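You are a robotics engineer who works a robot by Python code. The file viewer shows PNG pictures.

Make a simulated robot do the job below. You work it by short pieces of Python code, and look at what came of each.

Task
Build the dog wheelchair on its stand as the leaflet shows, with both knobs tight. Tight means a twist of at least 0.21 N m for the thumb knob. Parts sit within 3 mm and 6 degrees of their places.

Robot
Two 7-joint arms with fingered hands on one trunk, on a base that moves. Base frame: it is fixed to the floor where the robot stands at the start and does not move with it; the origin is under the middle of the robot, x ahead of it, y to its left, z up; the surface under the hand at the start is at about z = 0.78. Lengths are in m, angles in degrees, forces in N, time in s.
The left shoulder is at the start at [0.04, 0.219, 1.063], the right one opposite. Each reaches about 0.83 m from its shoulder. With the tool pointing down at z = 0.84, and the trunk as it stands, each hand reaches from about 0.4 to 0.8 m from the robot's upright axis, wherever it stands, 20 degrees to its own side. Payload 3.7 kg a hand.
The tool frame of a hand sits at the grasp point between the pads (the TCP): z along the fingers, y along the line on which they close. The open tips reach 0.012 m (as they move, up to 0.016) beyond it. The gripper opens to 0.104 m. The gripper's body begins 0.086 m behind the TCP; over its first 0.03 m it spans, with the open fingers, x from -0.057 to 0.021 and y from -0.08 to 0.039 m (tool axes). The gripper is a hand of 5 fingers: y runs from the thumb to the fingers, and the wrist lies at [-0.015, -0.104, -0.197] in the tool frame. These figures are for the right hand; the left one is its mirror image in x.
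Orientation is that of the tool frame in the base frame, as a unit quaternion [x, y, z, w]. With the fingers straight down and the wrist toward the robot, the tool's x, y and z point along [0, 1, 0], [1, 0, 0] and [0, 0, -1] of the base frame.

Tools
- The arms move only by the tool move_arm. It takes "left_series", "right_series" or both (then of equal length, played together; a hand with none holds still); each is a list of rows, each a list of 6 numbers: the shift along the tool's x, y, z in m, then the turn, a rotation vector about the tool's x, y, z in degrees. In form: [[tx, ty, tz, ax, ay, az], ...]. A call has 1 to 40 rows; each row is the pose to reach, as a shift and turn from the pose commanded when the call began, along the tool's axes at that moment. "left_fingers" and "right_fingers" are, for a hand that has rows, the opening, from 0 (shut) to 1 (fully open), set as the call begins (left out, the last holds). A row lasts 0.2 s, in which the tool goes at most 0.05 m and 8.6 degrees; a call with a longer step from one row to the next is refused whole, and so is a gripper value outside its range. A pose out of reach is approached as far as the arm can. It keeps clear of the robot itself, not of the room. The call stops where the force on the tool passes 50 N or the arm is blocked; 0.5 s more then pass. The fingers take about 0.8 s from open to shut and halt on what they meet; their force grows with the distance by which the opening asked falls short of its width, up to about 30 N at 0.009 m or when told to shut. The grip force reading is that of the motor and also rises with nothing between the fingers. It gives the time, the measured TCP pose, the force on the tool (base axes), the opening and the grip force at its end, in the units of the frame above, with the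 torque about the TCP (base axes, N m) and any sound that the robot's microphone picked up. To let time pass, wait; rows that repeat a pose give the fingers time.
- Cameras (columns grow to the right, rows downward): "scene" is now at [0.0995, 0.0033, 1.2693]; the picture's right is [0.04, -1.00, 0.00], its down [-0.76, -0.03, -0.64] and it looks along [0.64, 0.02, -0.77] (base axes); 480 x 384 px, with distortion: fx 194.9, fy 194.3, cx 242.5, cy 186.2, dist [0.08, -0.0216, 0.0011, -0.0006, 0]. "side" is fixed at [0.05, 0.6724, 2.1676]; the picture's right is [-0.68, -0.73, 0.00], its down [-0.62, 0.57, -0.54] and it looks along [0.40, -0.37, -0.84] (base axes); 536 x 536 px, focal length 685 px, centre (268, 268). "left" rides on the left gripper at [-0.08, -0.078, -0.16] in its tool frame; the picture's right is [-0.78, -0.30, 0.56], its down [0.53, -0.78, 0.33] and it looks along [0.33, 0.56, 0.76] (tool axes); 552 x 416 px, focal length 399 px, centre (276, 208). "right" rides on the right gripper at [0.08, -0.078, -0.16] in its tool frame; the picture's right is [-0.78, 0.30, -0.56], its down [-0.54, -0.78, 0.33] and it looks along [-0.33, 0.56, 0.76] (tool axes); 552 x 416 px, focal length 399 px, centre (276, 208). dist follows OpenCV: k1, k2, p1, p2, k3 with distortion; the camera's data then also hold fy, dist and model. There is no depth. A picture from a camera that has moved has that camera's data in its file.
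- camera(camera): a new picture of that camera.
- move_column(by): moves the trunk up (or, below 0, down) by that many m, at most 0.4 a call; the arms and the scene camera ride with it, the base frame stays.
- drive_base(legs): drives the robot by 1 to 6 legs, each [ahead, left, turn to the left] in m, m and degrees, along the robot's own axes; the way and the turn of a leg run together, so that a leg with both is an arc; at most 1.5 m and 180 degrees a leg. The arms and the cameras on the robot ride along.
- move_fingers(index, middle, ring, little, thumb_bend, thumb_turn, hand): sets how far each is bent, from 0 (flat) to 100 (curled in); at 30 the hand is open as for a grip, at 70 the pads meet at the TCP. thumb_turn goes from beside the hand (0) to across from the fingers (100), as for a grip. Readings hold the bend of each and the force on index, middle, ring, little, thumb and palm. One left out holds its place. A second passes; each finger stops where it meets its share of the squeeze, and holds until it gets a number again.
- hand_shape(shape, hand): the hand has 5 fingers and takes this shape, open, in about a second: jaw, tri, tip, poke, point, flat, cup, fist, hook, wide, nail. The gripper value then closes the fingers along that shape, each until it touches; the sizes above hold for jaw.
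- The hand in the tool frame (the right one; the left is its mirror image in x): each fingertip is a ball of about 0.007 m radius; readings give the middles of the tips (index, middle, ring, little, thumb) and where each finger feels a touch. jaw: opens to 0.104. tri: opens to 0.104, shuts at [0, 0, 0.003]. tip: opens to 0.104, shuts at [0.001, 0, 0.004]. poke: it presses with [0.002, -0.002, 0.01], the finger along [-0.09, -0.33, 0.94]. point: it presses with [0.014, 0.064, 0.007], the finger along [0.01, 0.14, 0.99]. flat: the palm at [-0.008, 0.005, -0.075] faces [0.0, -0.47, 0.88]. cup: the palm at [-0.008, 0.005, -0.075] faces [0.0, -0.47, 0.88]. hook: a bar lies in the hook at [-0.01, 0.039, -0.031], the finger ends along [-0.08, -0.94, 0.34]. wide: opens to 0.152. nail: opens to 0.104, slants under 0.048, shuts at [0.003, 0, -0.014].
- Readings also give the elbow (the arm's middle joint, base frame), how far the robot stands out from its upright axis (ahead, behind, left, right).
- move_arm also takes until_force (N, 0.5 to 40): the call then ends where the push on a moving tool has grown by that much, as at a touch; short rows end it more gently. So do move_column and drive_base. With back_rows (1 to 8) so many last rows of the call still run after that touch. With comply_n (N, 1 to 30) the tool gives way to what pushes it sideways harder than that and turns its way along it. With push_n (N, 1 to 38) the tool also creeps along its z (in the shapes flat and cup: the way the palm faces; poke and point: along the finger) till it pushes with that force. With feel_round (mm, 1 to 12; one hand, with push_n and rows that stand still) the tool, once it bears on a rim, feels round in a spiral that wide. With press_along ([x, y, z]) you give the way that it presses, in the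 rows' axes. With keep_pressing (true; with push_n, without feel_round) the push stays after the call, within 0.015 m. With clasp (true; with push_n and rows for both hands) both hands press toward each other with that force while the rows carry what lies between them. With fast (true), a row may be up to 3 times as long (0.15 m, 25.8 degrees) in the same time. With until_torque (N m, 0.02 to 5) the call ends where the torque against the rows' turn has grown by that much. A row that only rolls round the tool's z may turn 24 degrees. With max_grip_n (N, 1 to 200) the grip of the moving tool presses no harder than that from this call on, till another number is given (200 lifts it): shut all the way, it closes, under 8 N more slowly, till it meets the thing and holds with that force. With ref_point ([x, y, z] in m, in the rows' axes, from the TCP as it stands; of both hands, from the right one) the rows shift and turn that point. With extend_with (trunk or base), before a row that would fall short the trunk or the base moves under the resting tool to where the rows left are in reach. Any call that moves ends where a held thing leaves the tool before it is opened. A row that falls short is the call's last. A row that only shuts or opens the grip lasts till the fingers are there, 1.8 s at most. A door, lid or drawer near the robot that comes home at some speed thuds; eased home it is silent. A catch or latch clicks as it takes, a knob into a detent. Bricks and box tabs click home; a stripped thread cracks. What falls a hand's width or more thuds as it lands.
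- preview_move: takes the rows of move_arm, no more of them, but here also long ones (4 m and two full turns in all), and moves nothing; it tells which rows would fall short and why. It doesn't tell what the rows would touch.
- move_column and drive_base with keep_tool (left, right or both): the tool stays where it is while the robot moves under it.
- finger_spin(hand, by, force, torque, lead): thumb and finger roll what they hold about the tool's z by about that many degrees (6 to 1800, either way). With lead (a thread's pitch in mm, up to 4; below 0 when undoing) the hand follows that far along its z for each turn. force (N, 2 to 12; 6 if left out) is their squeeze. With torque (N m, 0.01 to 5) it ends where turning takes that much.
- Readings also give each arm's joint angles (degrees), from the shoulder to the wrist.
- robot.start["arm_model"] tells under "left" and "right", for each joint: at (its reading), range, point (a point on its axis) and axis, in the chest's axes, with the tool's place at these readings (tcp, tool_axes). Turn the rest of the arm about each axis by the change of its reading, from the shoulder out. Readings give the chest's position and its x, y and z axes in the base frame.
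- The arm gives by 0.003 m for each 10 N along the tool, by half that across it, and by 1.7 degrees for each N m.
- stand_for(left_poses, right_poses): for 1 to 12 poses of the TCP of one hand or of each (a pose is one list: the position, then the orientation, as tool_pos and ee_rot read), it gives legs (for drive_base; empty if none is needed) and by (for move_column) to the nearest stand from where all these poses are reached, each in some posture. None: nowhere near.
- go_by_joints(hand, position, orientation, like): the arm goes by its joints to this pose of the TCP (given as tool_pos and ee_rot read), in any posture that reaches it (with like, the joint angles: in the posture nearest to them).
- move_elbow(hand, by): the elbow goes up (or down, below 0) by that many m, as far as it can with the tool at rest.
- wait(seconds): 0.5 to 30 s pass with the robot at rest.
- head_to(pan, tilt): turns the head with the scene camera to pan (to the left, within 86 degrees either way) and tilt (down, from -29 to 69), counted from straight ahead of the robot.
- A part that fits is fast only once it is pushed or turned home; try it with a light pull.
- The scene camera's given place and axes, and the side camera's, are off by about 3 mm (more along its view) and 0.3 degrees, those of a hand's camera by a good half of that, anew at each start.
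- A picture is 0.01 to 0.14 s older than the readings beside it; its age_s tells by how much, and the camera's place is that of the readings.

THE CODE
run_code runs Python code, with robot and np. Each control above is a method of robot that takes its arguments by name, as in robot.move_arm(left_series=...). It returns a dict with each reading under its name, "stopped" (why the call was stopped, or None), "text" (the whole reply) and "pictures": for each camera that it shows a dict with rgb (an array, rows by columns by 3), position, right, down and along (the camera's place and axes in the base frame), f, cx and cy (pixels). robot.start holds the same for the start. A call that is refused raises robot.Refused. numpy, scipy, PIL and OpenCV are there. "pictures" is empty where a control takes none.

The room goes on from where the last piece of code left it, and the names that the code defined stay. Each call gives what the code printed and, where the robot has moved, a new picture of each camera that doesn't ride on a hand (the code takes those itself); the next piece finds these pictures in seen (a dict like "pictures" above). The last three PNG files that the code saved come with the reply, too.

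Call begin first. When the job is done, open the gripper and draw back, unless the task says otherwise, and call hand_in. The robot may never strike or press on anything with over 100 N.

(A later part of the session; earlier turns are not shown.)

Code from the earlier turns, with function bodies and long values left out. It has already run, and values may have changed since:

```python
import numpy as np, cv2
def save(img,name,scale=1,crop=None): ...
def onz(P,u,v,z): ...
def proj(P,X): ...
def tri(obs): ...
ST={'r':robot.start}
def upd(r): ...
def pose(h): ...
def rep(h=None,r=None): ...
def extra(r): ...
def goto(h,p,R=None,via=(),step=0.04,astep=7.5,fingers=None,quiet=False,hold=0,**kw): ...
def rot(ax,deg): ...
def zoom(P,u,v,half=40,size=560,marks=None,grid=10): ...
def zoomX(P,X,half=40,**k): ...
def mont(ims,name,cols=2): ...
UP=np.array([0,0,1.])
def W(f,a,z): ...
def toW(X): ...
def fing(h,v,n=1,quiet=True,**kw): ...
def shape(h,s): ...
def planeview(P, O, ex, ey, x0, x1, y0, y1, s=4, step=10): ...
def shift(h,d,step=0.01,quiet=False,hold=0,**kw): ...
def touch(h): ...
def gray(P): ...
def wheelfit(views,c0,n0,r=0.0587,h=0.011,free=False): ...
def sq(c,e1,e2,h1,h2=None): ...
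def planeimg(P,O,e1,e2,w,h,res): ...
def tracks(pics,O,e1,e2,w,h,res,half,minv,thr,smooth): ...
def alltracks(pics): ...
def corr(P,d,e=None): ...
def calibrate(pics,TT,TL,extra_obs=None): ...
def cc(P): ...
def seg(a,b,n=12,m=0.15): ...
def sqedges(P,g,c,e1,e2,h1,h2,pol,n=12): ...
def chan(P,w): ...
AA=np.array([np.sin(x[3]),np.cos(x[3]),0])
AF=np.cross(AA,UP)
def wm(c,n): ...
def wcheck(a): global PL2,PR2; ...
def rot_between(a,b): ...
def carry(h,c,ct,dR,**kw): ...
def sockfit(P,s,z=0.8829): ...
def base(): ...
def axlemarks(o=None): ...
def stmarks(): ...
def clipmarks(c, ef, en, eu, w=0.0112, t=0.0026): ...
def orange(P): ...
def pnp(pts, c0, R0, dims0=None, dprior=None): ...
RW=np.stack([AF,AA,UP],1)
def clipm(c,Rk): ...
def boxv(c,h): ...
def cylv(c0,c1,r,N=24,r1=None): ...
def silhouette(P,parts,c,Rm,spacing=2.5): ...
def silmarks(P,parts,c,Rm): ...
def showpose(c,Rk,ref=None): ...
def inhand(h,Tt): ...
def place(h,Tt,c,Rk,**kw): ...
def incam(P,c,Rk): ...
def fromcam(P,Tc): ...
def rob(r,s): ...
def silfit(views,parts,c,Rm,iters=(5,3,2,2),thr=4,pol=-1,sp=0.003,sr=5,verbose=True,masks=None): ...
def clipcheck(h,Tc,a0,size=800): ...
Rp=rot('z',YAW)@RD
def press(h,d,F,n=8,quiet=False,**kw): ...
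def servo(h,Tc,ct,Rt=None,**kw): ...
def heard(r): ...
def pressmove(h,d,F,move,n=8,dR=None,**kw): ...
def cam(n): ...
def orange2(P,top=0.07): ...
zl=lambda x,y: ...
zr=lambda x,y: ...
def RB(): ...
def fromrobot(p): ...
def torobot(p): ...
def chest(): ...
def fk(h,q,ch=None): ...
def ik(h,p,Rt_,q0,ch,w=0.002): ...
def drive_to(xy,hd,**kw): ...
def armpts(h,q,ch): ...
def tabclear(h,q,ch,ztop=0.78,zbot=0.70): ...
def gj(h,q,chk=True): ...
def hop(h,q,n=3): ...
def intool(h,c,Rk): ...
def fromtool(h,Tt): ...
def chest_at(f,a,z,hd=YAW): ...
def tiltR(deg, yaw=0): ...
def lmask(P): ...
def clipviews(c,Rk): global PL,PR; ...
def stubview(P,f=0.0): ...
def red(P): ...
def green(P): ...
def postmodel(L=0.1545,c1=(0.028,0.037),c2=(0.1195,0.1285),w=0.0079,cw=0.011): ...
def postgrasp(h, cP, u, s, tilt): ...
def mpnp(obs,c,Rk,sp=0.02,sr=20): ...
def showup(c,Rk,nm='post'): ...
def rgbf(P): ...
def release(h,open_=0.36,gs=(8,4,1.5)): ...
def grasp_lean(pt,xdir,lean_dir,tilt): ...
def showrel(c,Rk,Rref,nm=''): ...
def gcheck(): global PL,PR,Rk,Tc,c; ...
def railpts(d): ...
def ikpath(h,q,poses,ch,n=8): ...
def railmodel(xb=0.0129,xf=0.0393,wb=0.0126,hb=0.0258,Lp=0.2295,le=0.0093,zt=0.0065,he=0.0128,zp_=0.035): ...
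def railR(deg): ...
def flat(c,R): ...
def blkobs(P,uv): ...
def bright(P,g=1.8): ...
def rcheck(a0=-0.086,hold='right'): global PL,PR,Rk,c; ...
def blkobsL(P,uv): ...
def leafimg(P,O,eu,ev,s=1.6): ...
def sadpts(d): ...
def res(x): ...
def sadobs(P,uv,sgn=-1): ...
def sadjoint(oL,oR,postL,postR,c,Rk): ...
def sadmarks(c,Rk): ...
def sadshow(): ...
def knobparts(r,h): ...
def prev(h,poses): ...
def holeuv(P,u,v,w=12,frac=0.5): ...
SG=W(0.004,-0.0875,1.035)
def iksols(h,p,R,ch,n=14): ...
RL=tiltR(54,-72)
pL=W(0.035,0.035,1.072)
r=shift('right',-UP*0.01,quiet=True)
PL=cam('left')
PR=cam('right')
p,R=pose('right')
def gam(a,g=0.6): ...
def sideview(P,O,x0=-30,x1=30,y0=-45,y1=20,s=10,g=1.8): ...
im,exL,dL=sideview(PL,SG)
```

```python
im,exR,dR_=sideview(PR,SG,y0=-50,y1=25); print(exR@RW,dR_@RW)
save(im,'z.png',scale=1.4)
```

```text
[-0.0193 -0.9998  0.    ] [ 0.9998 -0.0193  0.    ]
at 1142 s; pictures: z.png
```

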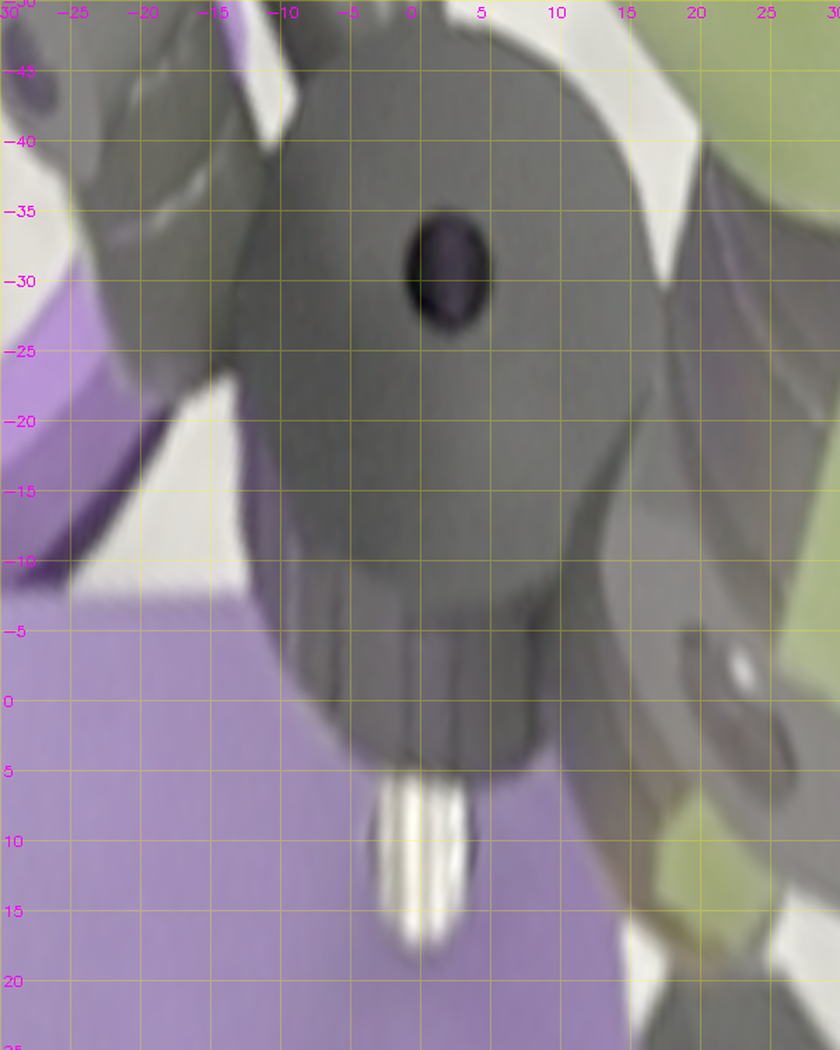

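```python
r=shift('right',AF*0.0004+AA*0.0015-UP*0.008,step=0.004,hold=1)
def both(O,name='z.png',y0=-35,y1=20):
    global PL,PR
    PL=cam('left'); PR=cam('right')
    a,_,_=sideview(PL,O,y0=y0,y1=y1); b,_,_=sideview(PR,O,y0=y0,y1=y1); mont([a,b],name)
both(SG)
```

```text
right pos [ 0.5436 -0.0845  1.0571] q [0.464, 0.886, 0.0, 0.002] F [0.5, 0.3, -1.1] M [0.0, 0.01, -0.01] gap 0.0202 grip 7.2 ff [2.9, 3.2, 0.0, 0.0, 6.5, 0.1] J [97.5, 36.7, -89.5, 100.6, 83.3, -59.0, 22.3]
>> right joints allow a turn about the tool's z of: [180.0, -110.0]
at 1143 s; pictures: scene, side, z.png
```

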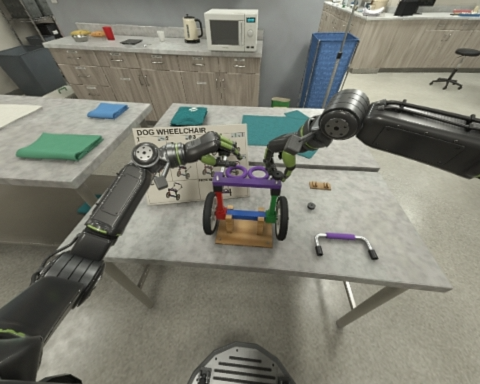

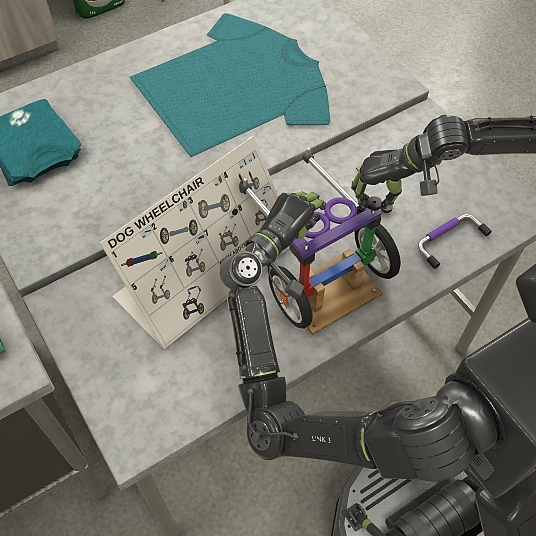

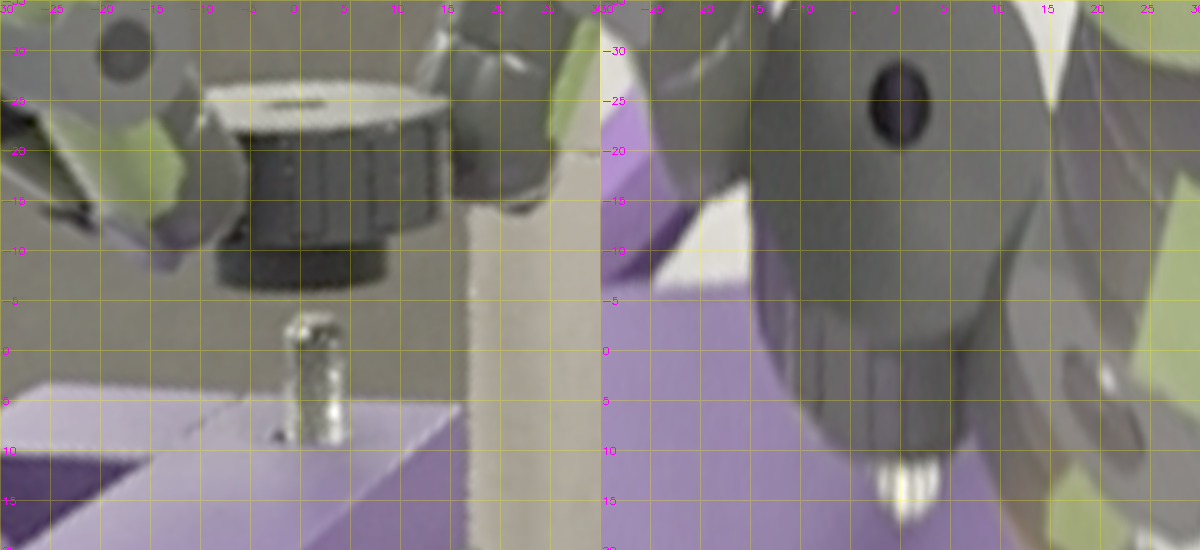

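```python
r=shift('right',-AF*0.0008-AA*0.0008-UP*0.001,step=0.004,hold=1)
both(SG)
```

```text
right pos [ 0.5428 -0.086   1.0573] q [0.464, 0.886, 0.0, 0.002] F [0.2, 0.2, -0.1] M [0.0, -0.01, -0.01] gap 0.0202 grip 7.4 ff [2.9, 3.2, 0.1, 0.0, 6.6, 0.0] J [97.4, 37.0, -89.5, 100.9, 83.1, -58.9, 22.4]
>> right joints allow a turn about the tool's z of: [180.0, -110.0]
at 1144 s; pictures: scene, side, z.png
```

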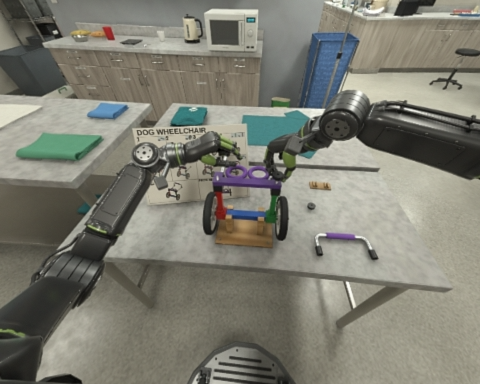

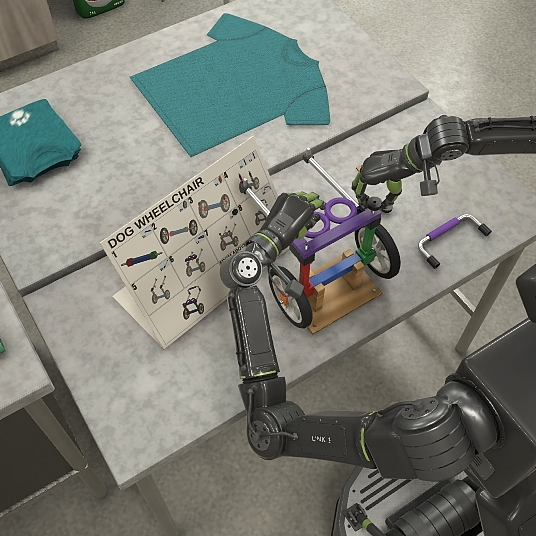

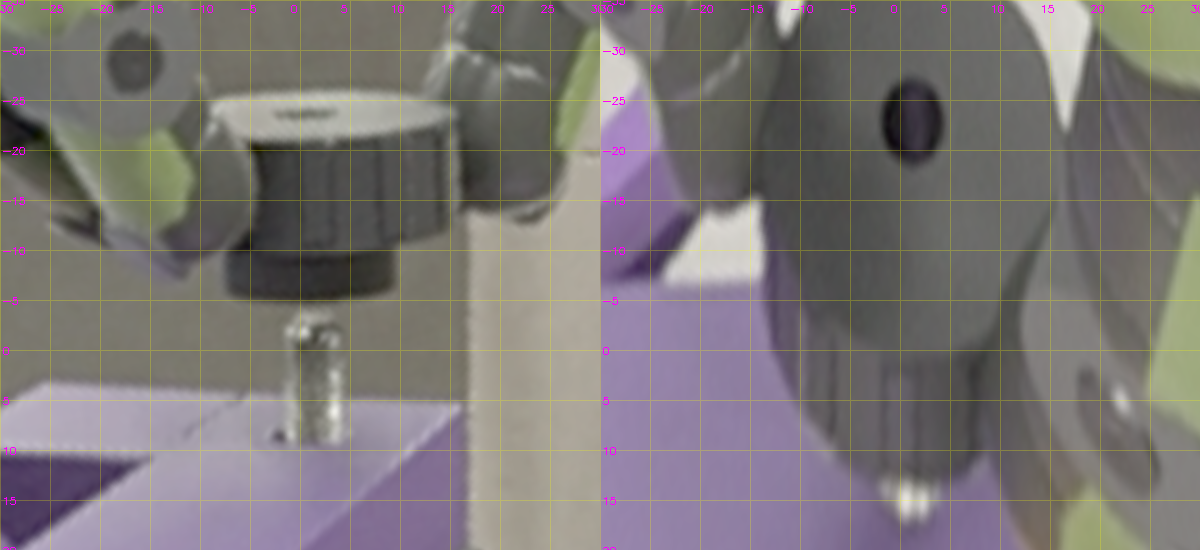

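```python
z0=pose('right')[0][2]
r=shift('right',-UP*0.012,step=0.001,until_force=2); print('dz',pose('right')[0][2]-z0); touch('right')
both(SG)
```

```text
right pos [ 0.5419 -0.0839  1.0457] q [0.465, 0.885, -0.001, 0.001] F [0.5, 0.4, 0.3] M [-0.03, -0.03, -0.02] gap 0.0197 grip 7.6 ff [4.0, 4.0, 0.1, 0.1, 7.2, 0.1] J [96.2, 37.0, -90.0, 101.2, 81.7, -58.0, 22.9]
STOPPED stopped in row 12 (right hand): the force on the tool changed by as much as was asked; the commanded pose now lies on the row's line, as far along as the tool got
>> right joints allow a turn about the tool's z of: [180.0, -120.0] | stopped in row 12 (right hand): the force on the tool changed by as much as was asked; the commanded pose now lies on the row's line, as far along as the tool got
dz -0.011599999999999833
['right_touch: [[0.0063, 0.0123, 0.0038], [-0.0061, 0.0128, 0.0055], -, -, [0.0001, -0.0165, 0.0037]]'] [[7.4, 16.3, 4.1], [-8.8, 16.4, 4.8], [-25.0, -4.0, -64.7], [-36.9, -6.6, -70.9], [1.0, -21.1, 2.5]]
at 1147 s; pictures: scene, side, z.png
```

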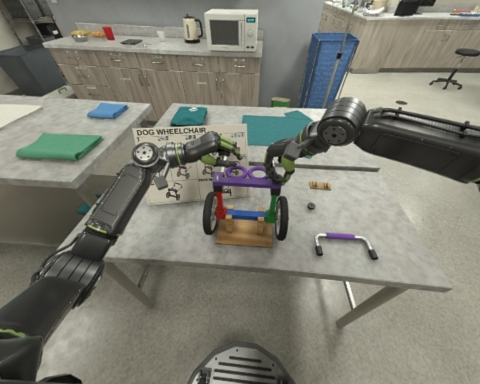

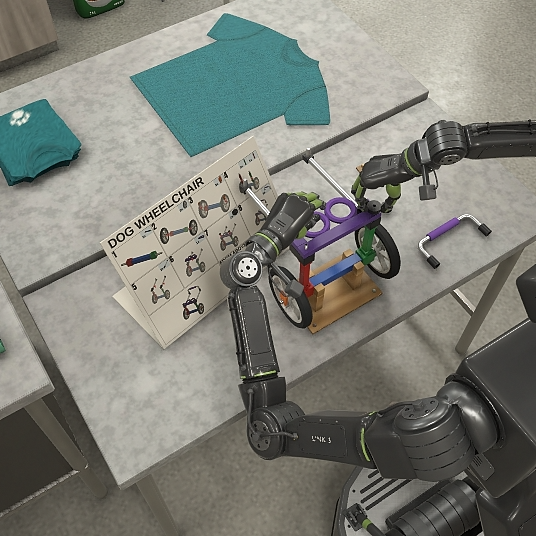

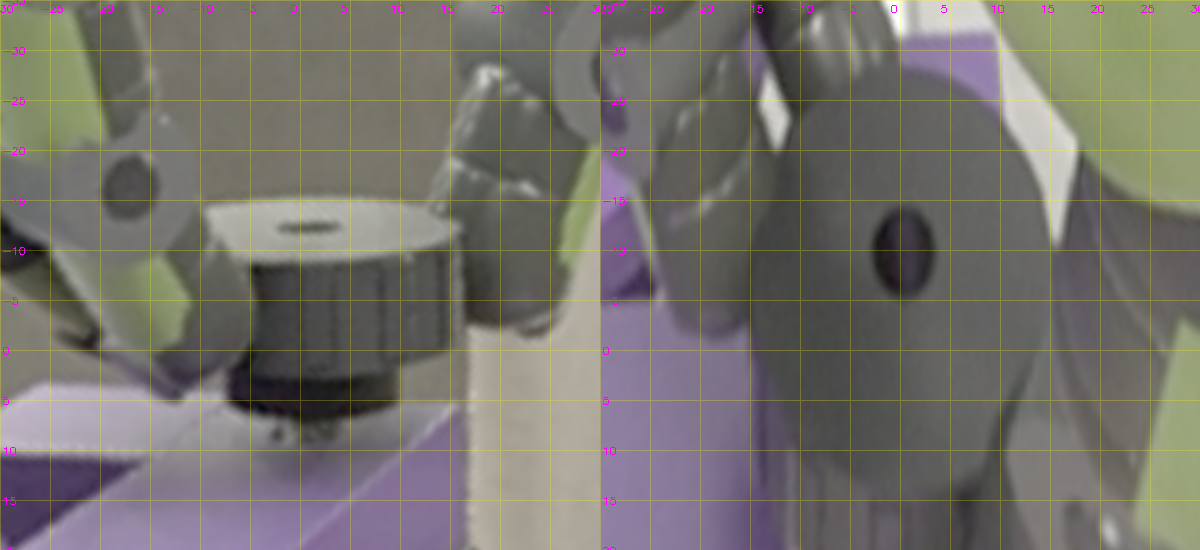

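```python
r=press('right',-UP,2.5,n=6)
both(SG,'z1.png')
r=fing('right',0.42,n=3); print(heard(r), r['right_force'])
both(SG)
```

```text
right pos [ 0.5415 -0.0844  1.0453] q [0.465, 0.885, 0.0, 0.002] F [0.2, 0.7, 1.6] M [0.0, 0.0, -0.04] gap 0.0202 grip 10.5 ff [5.4, 5.8, 0.0, 0.1, 9.8, 0.0] J [96.1, 37.2, -89.9, 101.4, 81.6, -57.9, 22.9]
>> right joints allow a turn about the tool's z of: [180.0, -120.0]
moved [-0.0003 -0.0006 -0.0004]
[] [-0.3, 0.4, 0.4]
at 1150 s; pictures: scene, side, z1.png, z.png
```

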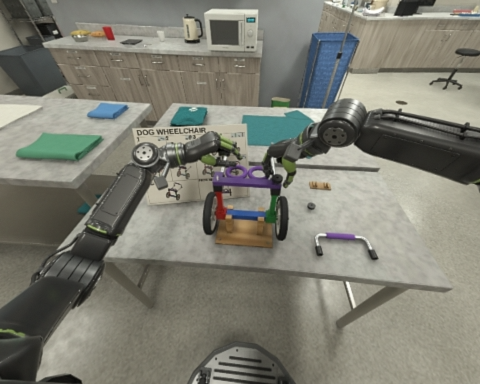

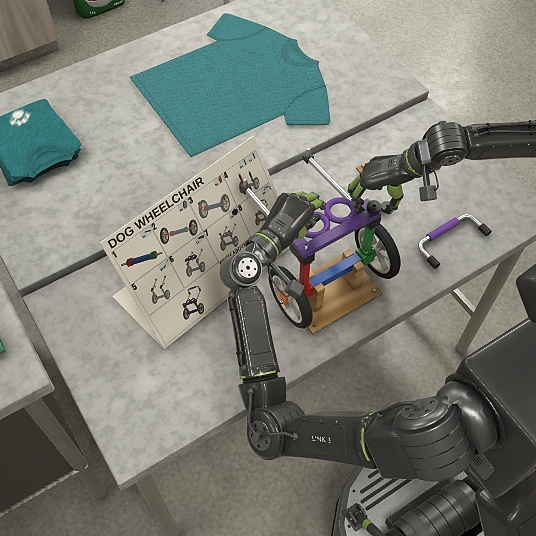

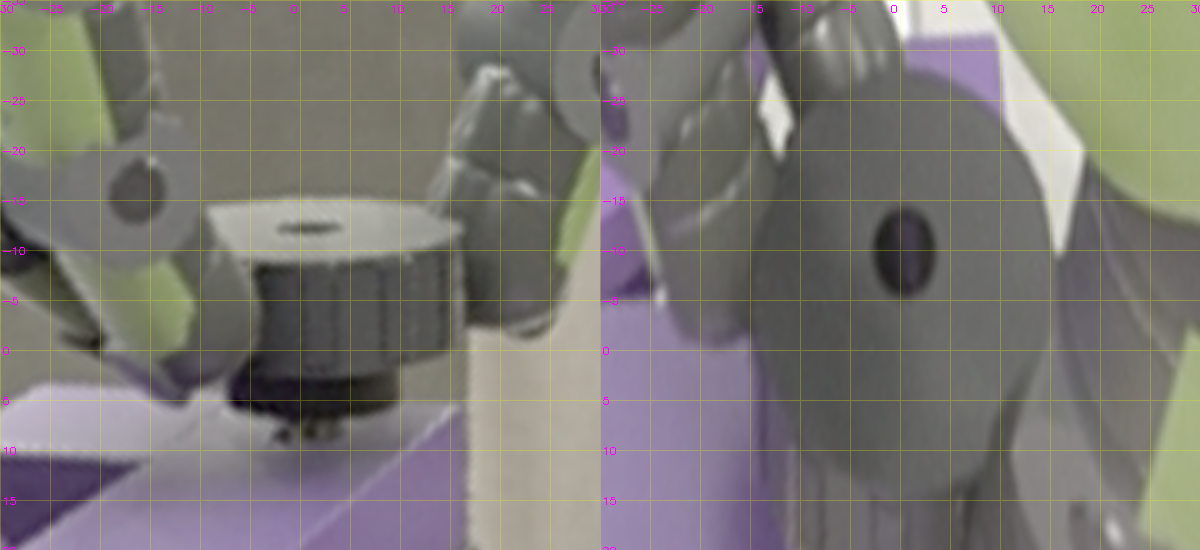

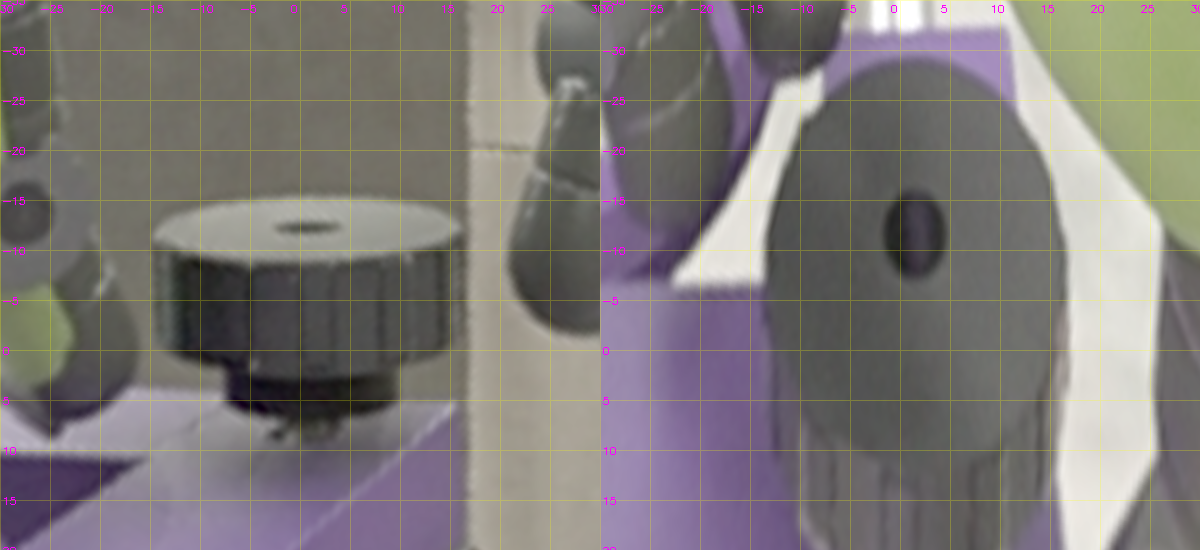

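```python
r=shift('right',UP*0.015,step=0.008,quiet=True)
shape('right','tip'); fing('right',0.40,n=3,max_grip_n=200); touch('right')
r=shift('right',-UP*0.0135,step=0.005,hold=1)
PR=cam('right'); p,R=pose('right')
uv=holeuv(PR,270,284,10,0.5); print(uv)
both(SG)
```

```text
[] [[0.0, 27.9, 4.7], [-9.2, -4.1, -47.0], [-25.7, -6.2, -55.7], [-36.0, -7.7, -62.6], [0.5, -29.0, 3.0]]
right pos [ 0.5411 -0.0849  1.0455] q [0.464, 0.886, -0.001, 0.002] F [0.0, -0.1, -0.1] M [0.0, 0.01, -0.03] gap 0.0417 grip 0.0 ff [0.0, 0.0, 0.1, 0.0, 0.0, 0.1] J [95.8, 37.1, -89.5, 101.4, 81.5, -58.3, 22.8]
>> right joints allow a turn about the tool's z of: [180.0, -120.0]
(np.float64(270.04597701149424), np.float64(282.71264367816093))
at 1155 s; pictures: scene, side, z.png
```

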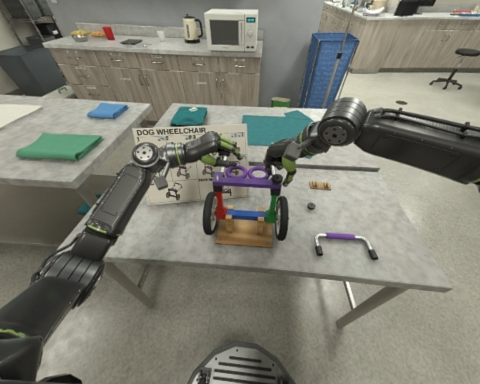

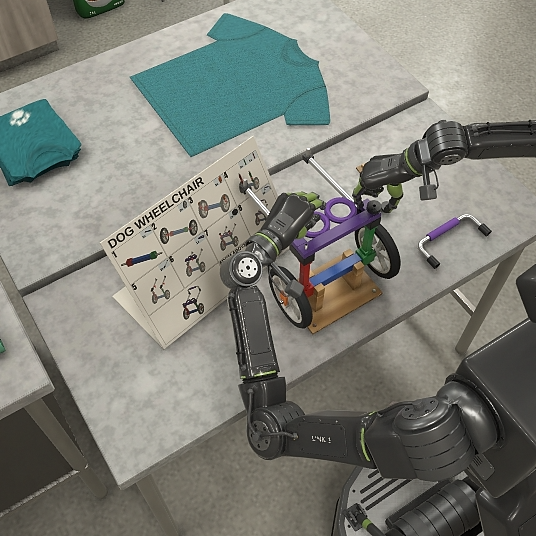

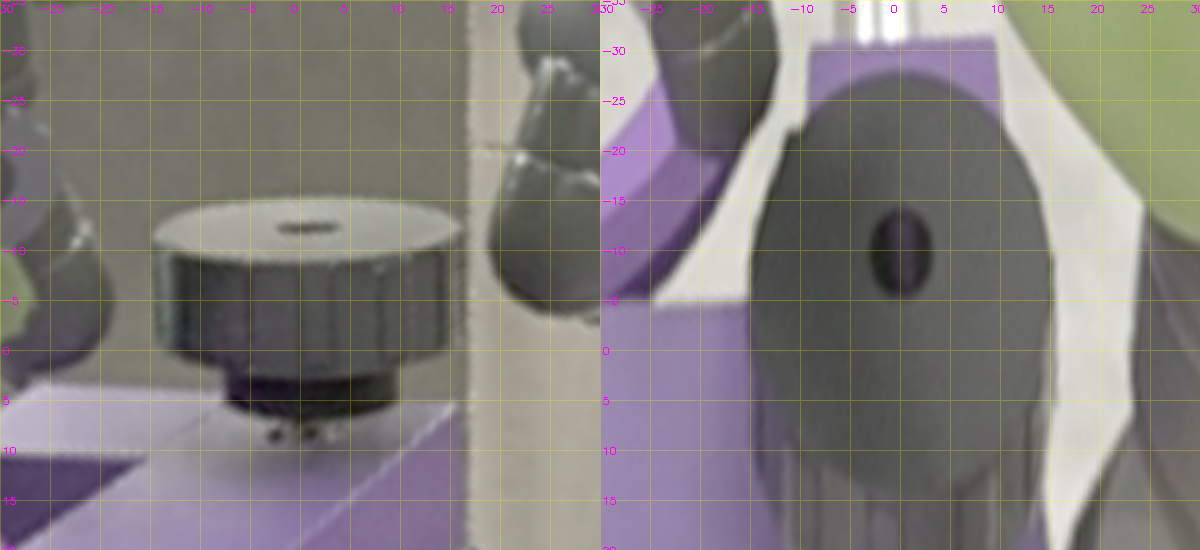

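```python
r=upd(robot.finger_spin(hand='right',by=360,lead=1.0,torque=0.12,force=6)); rep('right'); extra(r); print(r['t'] if 't' in r else '')
both(SG)
```

```text
right pos [ 0.5417 -0.0866  1.044 ] q [0.464, 0.886, -0.001, 0.002] F [0.6, 0.6, -0.8] M [0.02, 0.02, -0.02] gap 0.0336 grip 0.1 ff [0.1, 0.0, 0.1, 0.0, 0.0, 0.1] J [95.7, 37.1, -89.5, 101.3, 81.4, -58.2, 22.8]
>> fingers rolled: 359.0 | strokes: 9
1176.1
at 1176 s; pictures: scene, side, z.png
```

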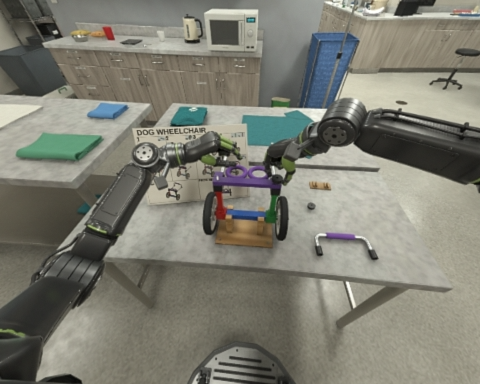

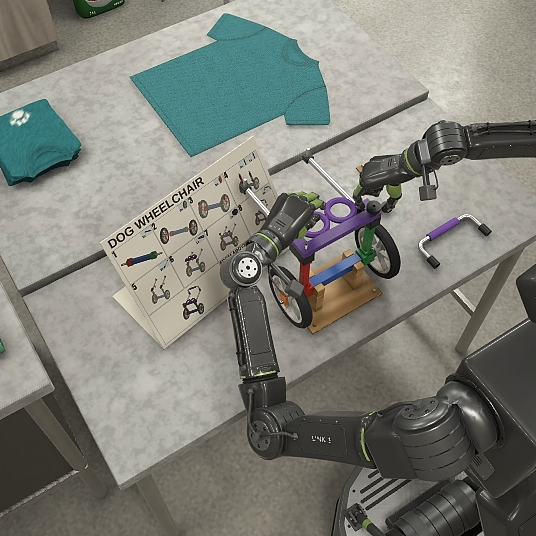

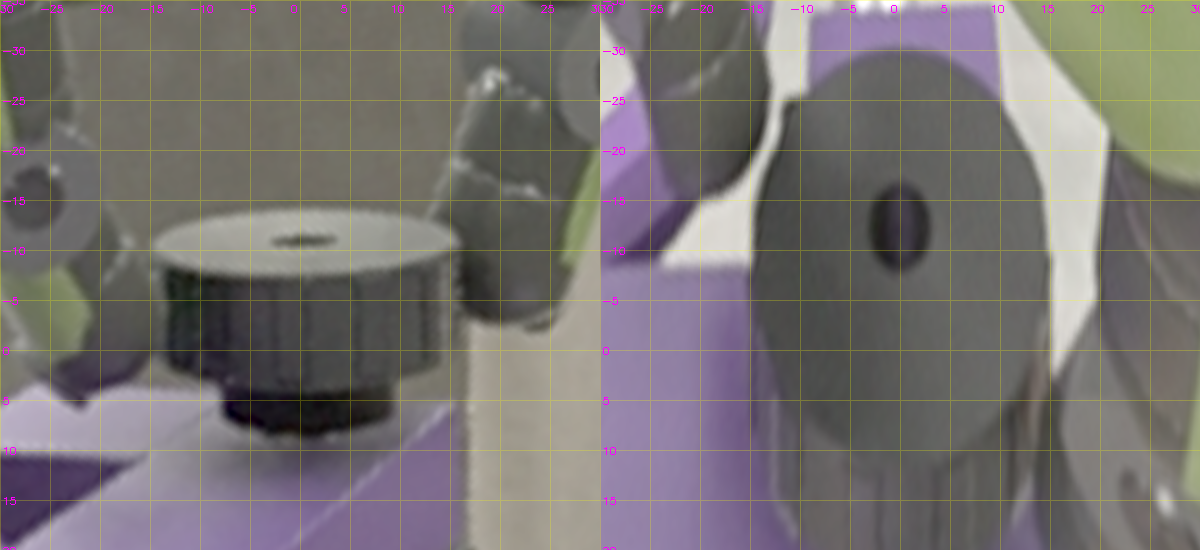

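```python
r=upd(robot.finger_spin(hand='right',by=900,lead=1.0,torque=0.10,force=6)); rep('right'); extra(r)
both(SG)
```

```text
right pos [ 0.5412 -0.0889  1.0419] q [0.859, 0.511, 0.001, 0.003] F [1.6, -0.6, -0.4] M [0.0, 0.0, 0.01] gap 0.0371 grip 0.0 ff [0.1, 0.0, 0.0, 0.0, 0.1, 0.0] J [97.7, 23.0, -91.8, 103.4, 60.0, -94.7, 96.9]
STOPPED the twist at the wrist rose to the torque asked for
>> fingers rolled: 793.0 | strokes: 21 | stopped: the twist at the wrist rose to the torque asked for
at 1234 s; pictures: scene, side, z.png
```

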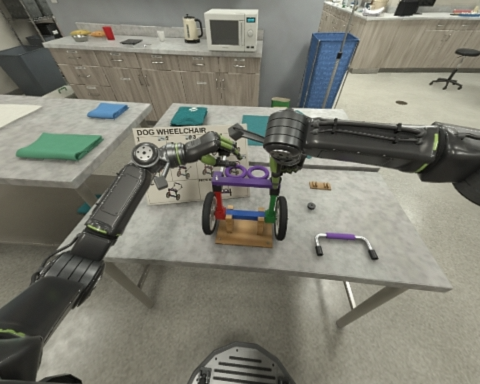

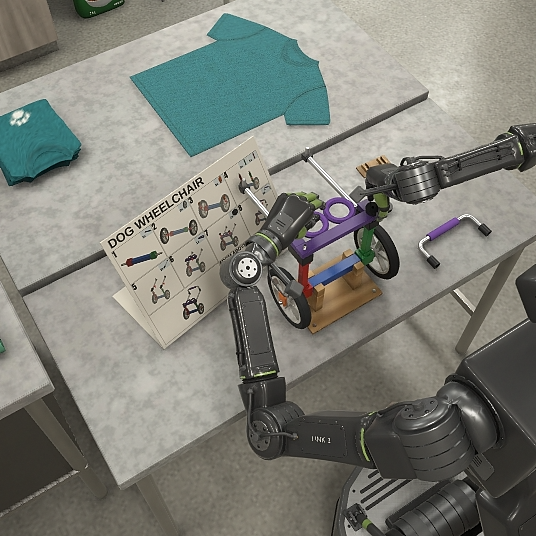

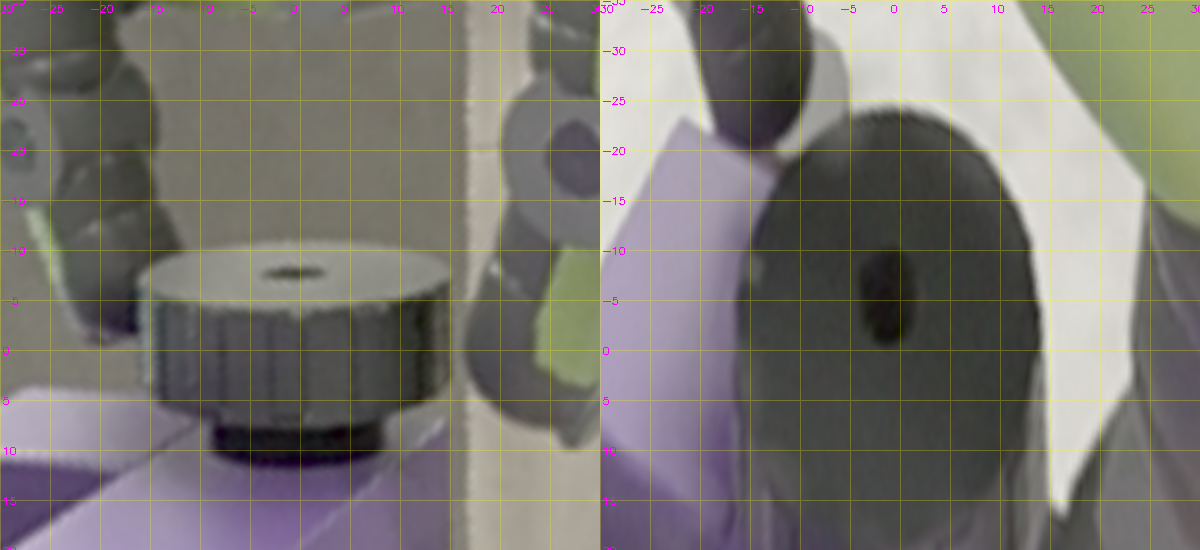

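```python
p,R=pose('right'); print(toW(p))
r=fing('right',0.45,n=2)
r=shift('right',UP*0.02,step=0.008,quiet=True)
r=shift('left',AA*0.03,step=0.015,quiet=True)
Rk=rot('z',75)@Rp
r=goto('right',pose('right')[0],Rk)
shape('right','tri'); fing('right',0.42,n=3,max_grip_n=200)
PL=cam('left'); PR=cam('right'); mont([PL['rgb'],PR['rgb']],'r.png')
uvR=holeuv(PR,*proj(PR,SG+UP*0.006)[0],14,0.4); uvL=holeuv(PL,*proj(PL,SG+UP*0.008)[0],4,0.5)
X,e=tri([(PR,*uvR),(PL,*uvL)]); print(toW(X),e,toW(onz(PR,*uvR,1.0415)))
mont([zoomX(bright(PL),X,40,marks=[X]),zoomX(bright(PR),X,50,marks=[X])],'z.png')
```

```text
[ 0.0041 -0.0897  1.0419]
right pos [ 0.5425 -0.0896  1.0617] q [0.214, 0.977, 0.001, -0.001] F [-1.0, 0.1, 0.0] M [-0.02, 0.01, 0.0] gap 0.0462 grip 0.1 ff [0.1, 0.0, 0.0, 0.0, 0.0, 0.0] J [89.2, 34.3, -78.2, 87.8, 103.2, -67.0, -23.9]
>> right joints allow a turn about the tool's z of: [210.0, -80.0]
[ 0.0041 -0.0848  1.0415] [0.0002 0.0002] [ 0.0038 -0.0849  1.0415]
at 1243 s; pictures: scene, side, r.png, z.png
```

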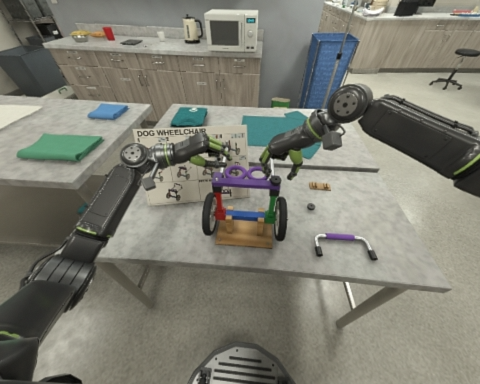

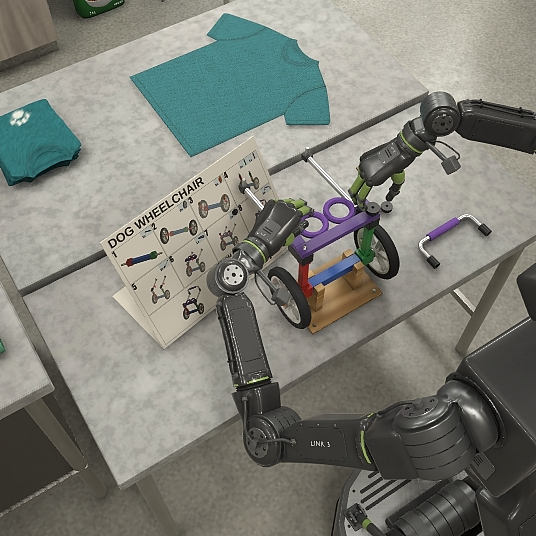

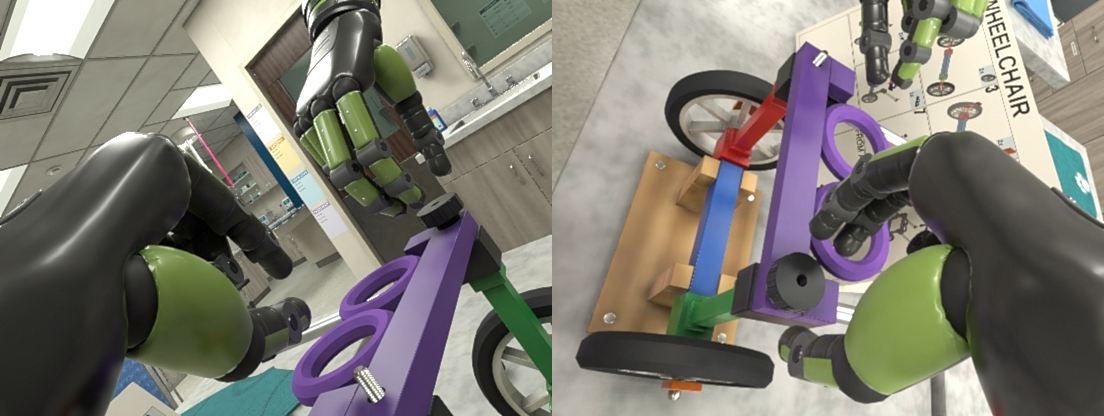

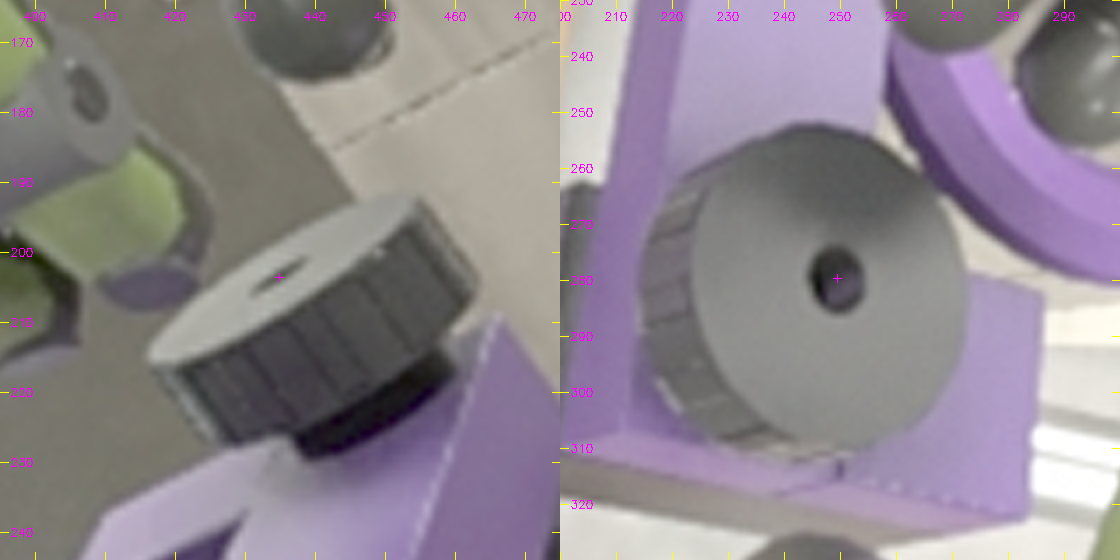

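```python
KG=W(0.004,-0.0849,1.0415)
r=goto('right',KG+Rk[:,1]*0.001-UP*0.001,Rk,step=0.005,hold=1,until_force=3)
PR=cam('right'); print(holeuv(PR,270,284,12,0.4))
r=fing('right',0,n=2,max_grip_n=8,quiet=False); touch('right')
r=fing('right',0,n=3,max_grip_n=24,quiet=False); touch('right')
PL=cam('left'); PR=cam('right'); print(holeuv(PR,270,284,12,0.4))
mont([zoomX(bright(PL),KG,40),zoomX(bright(PR),KG,60)],'z.png')
```

```text
right pos [ 0.5417 -0.0812  1.04  ] q [0.219, 0.976, 0.0, 0.003] F [0.7, 0.6, -0.7] M [-0.01, 0.01, 0.02] gap 0.0432 grip 0.1 ff [0.1, 0.0, 0.0, 0.1, 0.0, 0.0] J [87.1, 34.1, -79.1, 89.3, 100.6, -64.3, -22.5]
>> right joints allow a turn about the tool's z of: [210.0, -90.0]
(np.float64(273.34831460674155), np.float64(286.34831460674155))
right pos [ 0.5417 -0.0815  1.0401] q [0.219, 0.976, 0.001, 0.003] F [0.9, 0.3, -0.1] M [0.01, 0.0, -0.02] gap 0.0221 grip 6.1 ff [1.9, 4.0, 0.0, 0.0, 5.7, 0.0] J [87.1, 34.2, -79.1, 89.3, 100.6, -64.3, -22.5]
>> right joints allow a turn about the tool's z of: [210.0, -90.0]
['right_touch: [[0.0071, 0.0115, 0.0045], [-0.0069, 0.0121, 0.0039], -, -, [-0.0008, -0.0157, 0.0024]]'] [[9.2, 15.9, 4.6], [-8.2, 16.9, 4.7], [-25.4, -6.7, -58.5], [-36.1, -7.7, -62.7], [-0.1, -20.9, 3.5]]
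right pos [ 0.5417 -0.0812  1.04  ] q [0.219, 0.976, 0.001, 0.003] F [-0.1, 1.5, -0.6] M [-0.02, 0.01, -0.03] gap 0.0194 grip 16.9 ff [7.7, 9.8, 0.0, 0.0, 15.9, 0.0] J [87.1, 34.2, -79.1, 89.3, 100.6, -64.3, -22.5]
>> right joints allow a turn about the tool's z of: [210.0, -90.0]
['right_touch: [[0.0057, 0.0114, 0.0037], [-0.0069, 0.0113, 0.0038], -, -, [0.0001, -0.0159, 0.0027]]'] [[9.0, 15.1, 4.0], [-8.9, 16.3, 4.5], [-25.1, -6.0, -63.6], [-37.2, -6.3, -69.9], [0.7, -20.7, 2.5]]
(np.float64(273.4752475247525), np.float64(286.7524752475247))
at 1247 s; pictures: scene, side, z.png
```

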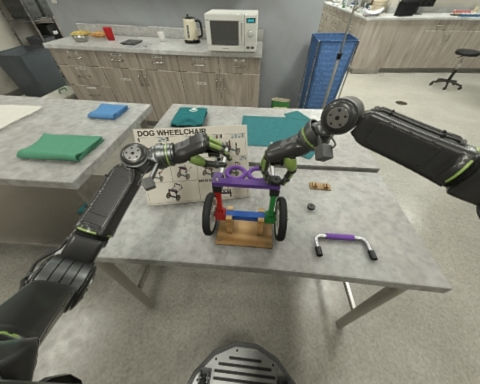

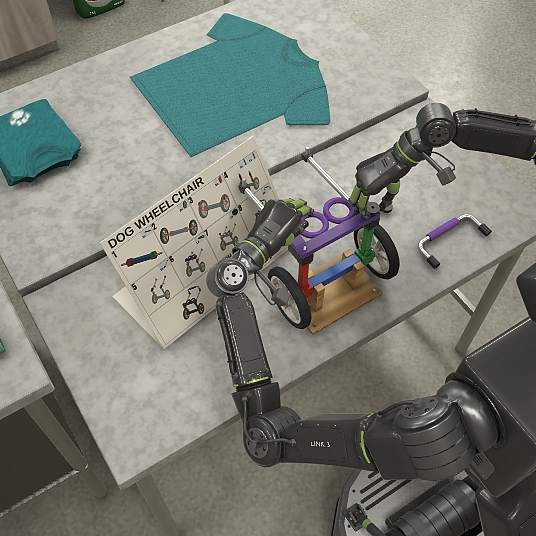

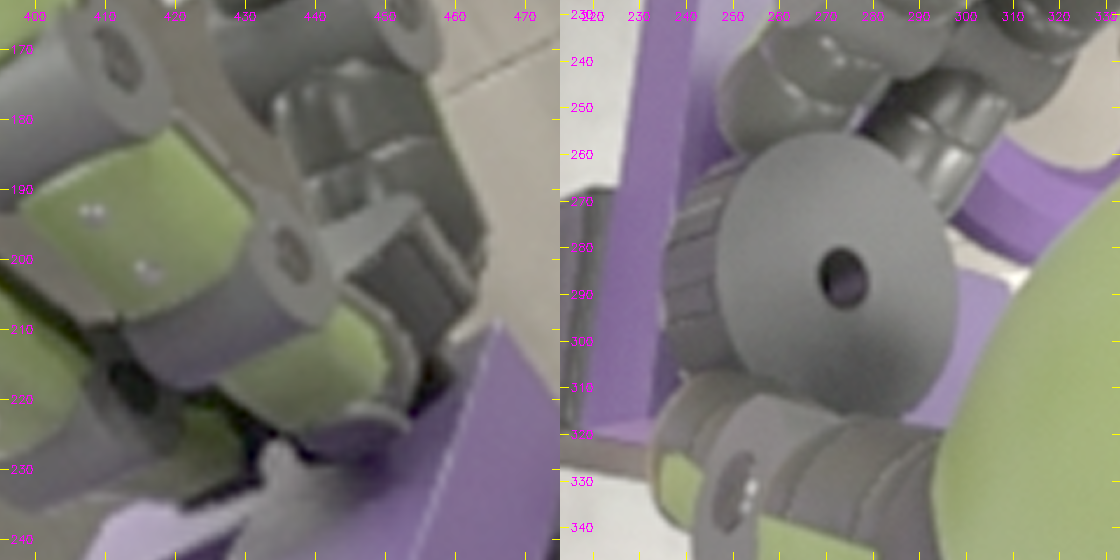

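```python
def twist(h,deg,lim,ref=(0,-0.0015,0),step=2.0):
    n=max(1,int(round(abs(deg)/step))); rows=[[0,0,0,0,0,deg*i/n] for i in range(1,n+1)]
    r=upd(robot.move_arm(**{h+'_series':rows},ref_point=list(ref),until_torque=lim))
    st=r['stopped']; hd=heard(r)
    r=upd(robot.wait(seconds=0.5))
    R=pose(h)[1]; yw=np.degrees(np.arctan2(R[:,1]@AA,R[:,1]@AF))
    print('yaw %.1f'%yw,'F',r[h+'_force'],'M',r[h+'_moment'],'ff',r[h+'_finger forces'],'stop' if st else '',hd,heard(r))
    return r
ims=[zoom(bright(PR),265,286,60)]
r=upd(robot.wait(seconds=1)); print(r['right_force'],r['right_moment'])
for i in range(3):
    r=twist('right',8,0.2); P=cam('right'); ims.append(zoom(bright(P),265,286,60))
    if abs(r['right_moment'][2])>0.2: break
mont(ims,'z.png')
```

```text
[-0.2, 0.6, 0.5] [-0.02, 0.0, -0.02]
yaw 66.8 F [-0.5, 1.3, 0.7] M [0.04, 0.0, 0.05] ff [12.2, 11.4, 0.0, 0.0, 22.8, 0.1]  [] []
yaw 59.1 F [-1.5, 0.1, -0.3] M [-0.01, 0.03, 0.17] ff [13.1, 11.6, 0.0, 0.1, 23.5, 0.0]  [] []
yaw 51.4 F [-0.4, 1.1, -0.2] M [0.04, 0.0, 0.21] ff [13.8, 11.4, 0.0, 0.1, 23.0, 0.1]  [] []
at 1253 s; pictures: scene, side, z.png
```

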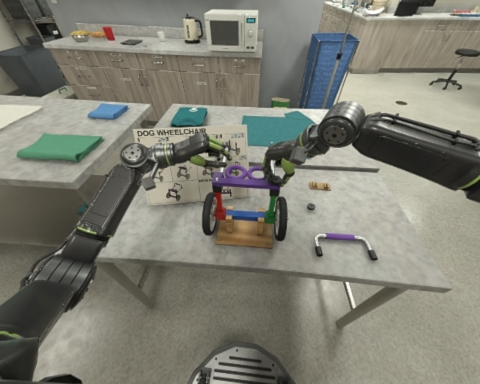

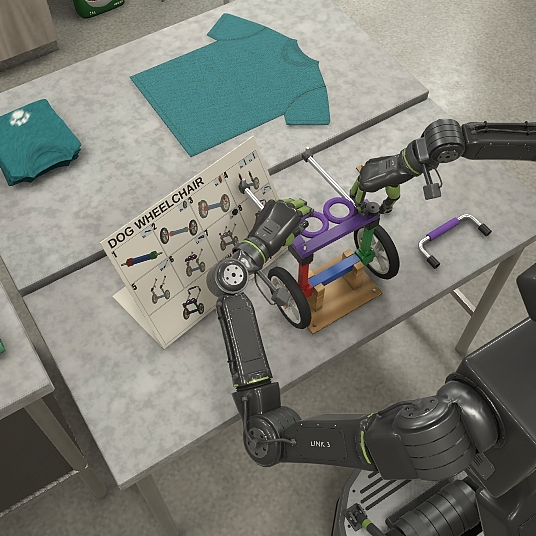

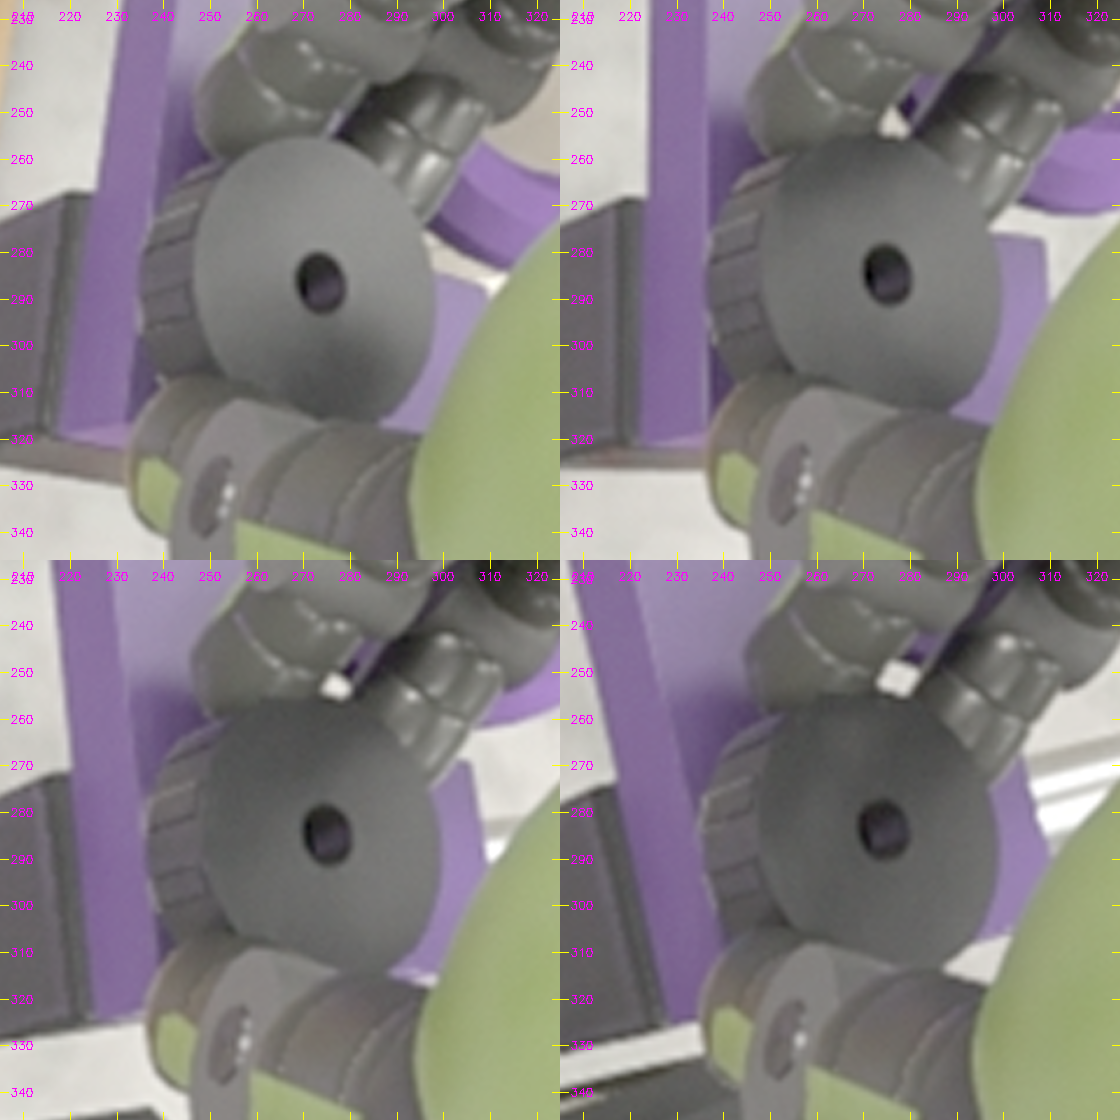

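```python
ims=[]
for i in range(6):
    r=twist('right',5,0.12,step=1.7); P=cam('right'); ims.append(zoom(bright(P),265,286,60))
    if abs(r['right_moment'][2])>0.285: break
r=upd(robot.wait(seconds=1.5)); print(r['right_force'],r['right_moment'])
mont(ims[-4:],'z.png')
```

```text
yaw 46.4 F [-0.9, -0.1, 0.0] M [-0.01, -0.01, 0.19] ff [13.7, 11.2, 0.1, 0.0, 23.6, 0.1]  [] []
yaw 41.9 F [0.4, 1.3, -0.2] M [0.0, 0.0, 0.24] ff [15.7, 12.3, 0.0, 0.1, 22.8, 0.0]  [] []
yaw 36.6 F [-0.4, 2.7, 0.6] M [0.02, 0.03, 0.26] ff [15.8, 12.9, 0.0, 0.1, 23.7, 0.0]  [] []
yaw 31.3 F [-1.0, 1.7, 0.8] M [0.0, 0.02, 0.24] ff [15.9, 13.1, 0.1, 0.0, 24.0, 0.0]  ['heard: pop'] []
yaw 26.4 F [-0.6, 1.1, 0.0] M [0.01, -0.03, 0.28] ff [16.3, 13.2, 0.0, 0.0, 24.2, 0.0]  [] []
yaw 21.8 F [-0.5, 1.7, -0.2] M [0.03, -0.01, 0.29] ff [16.5, 12.6, 0.1, 0.0, 24.1, 0.0]  [] []
[0.5, 1.1, 0.3] [0.05, 0.02, 0.3]
at 1263 s; pictures: scene, side, z.png
```

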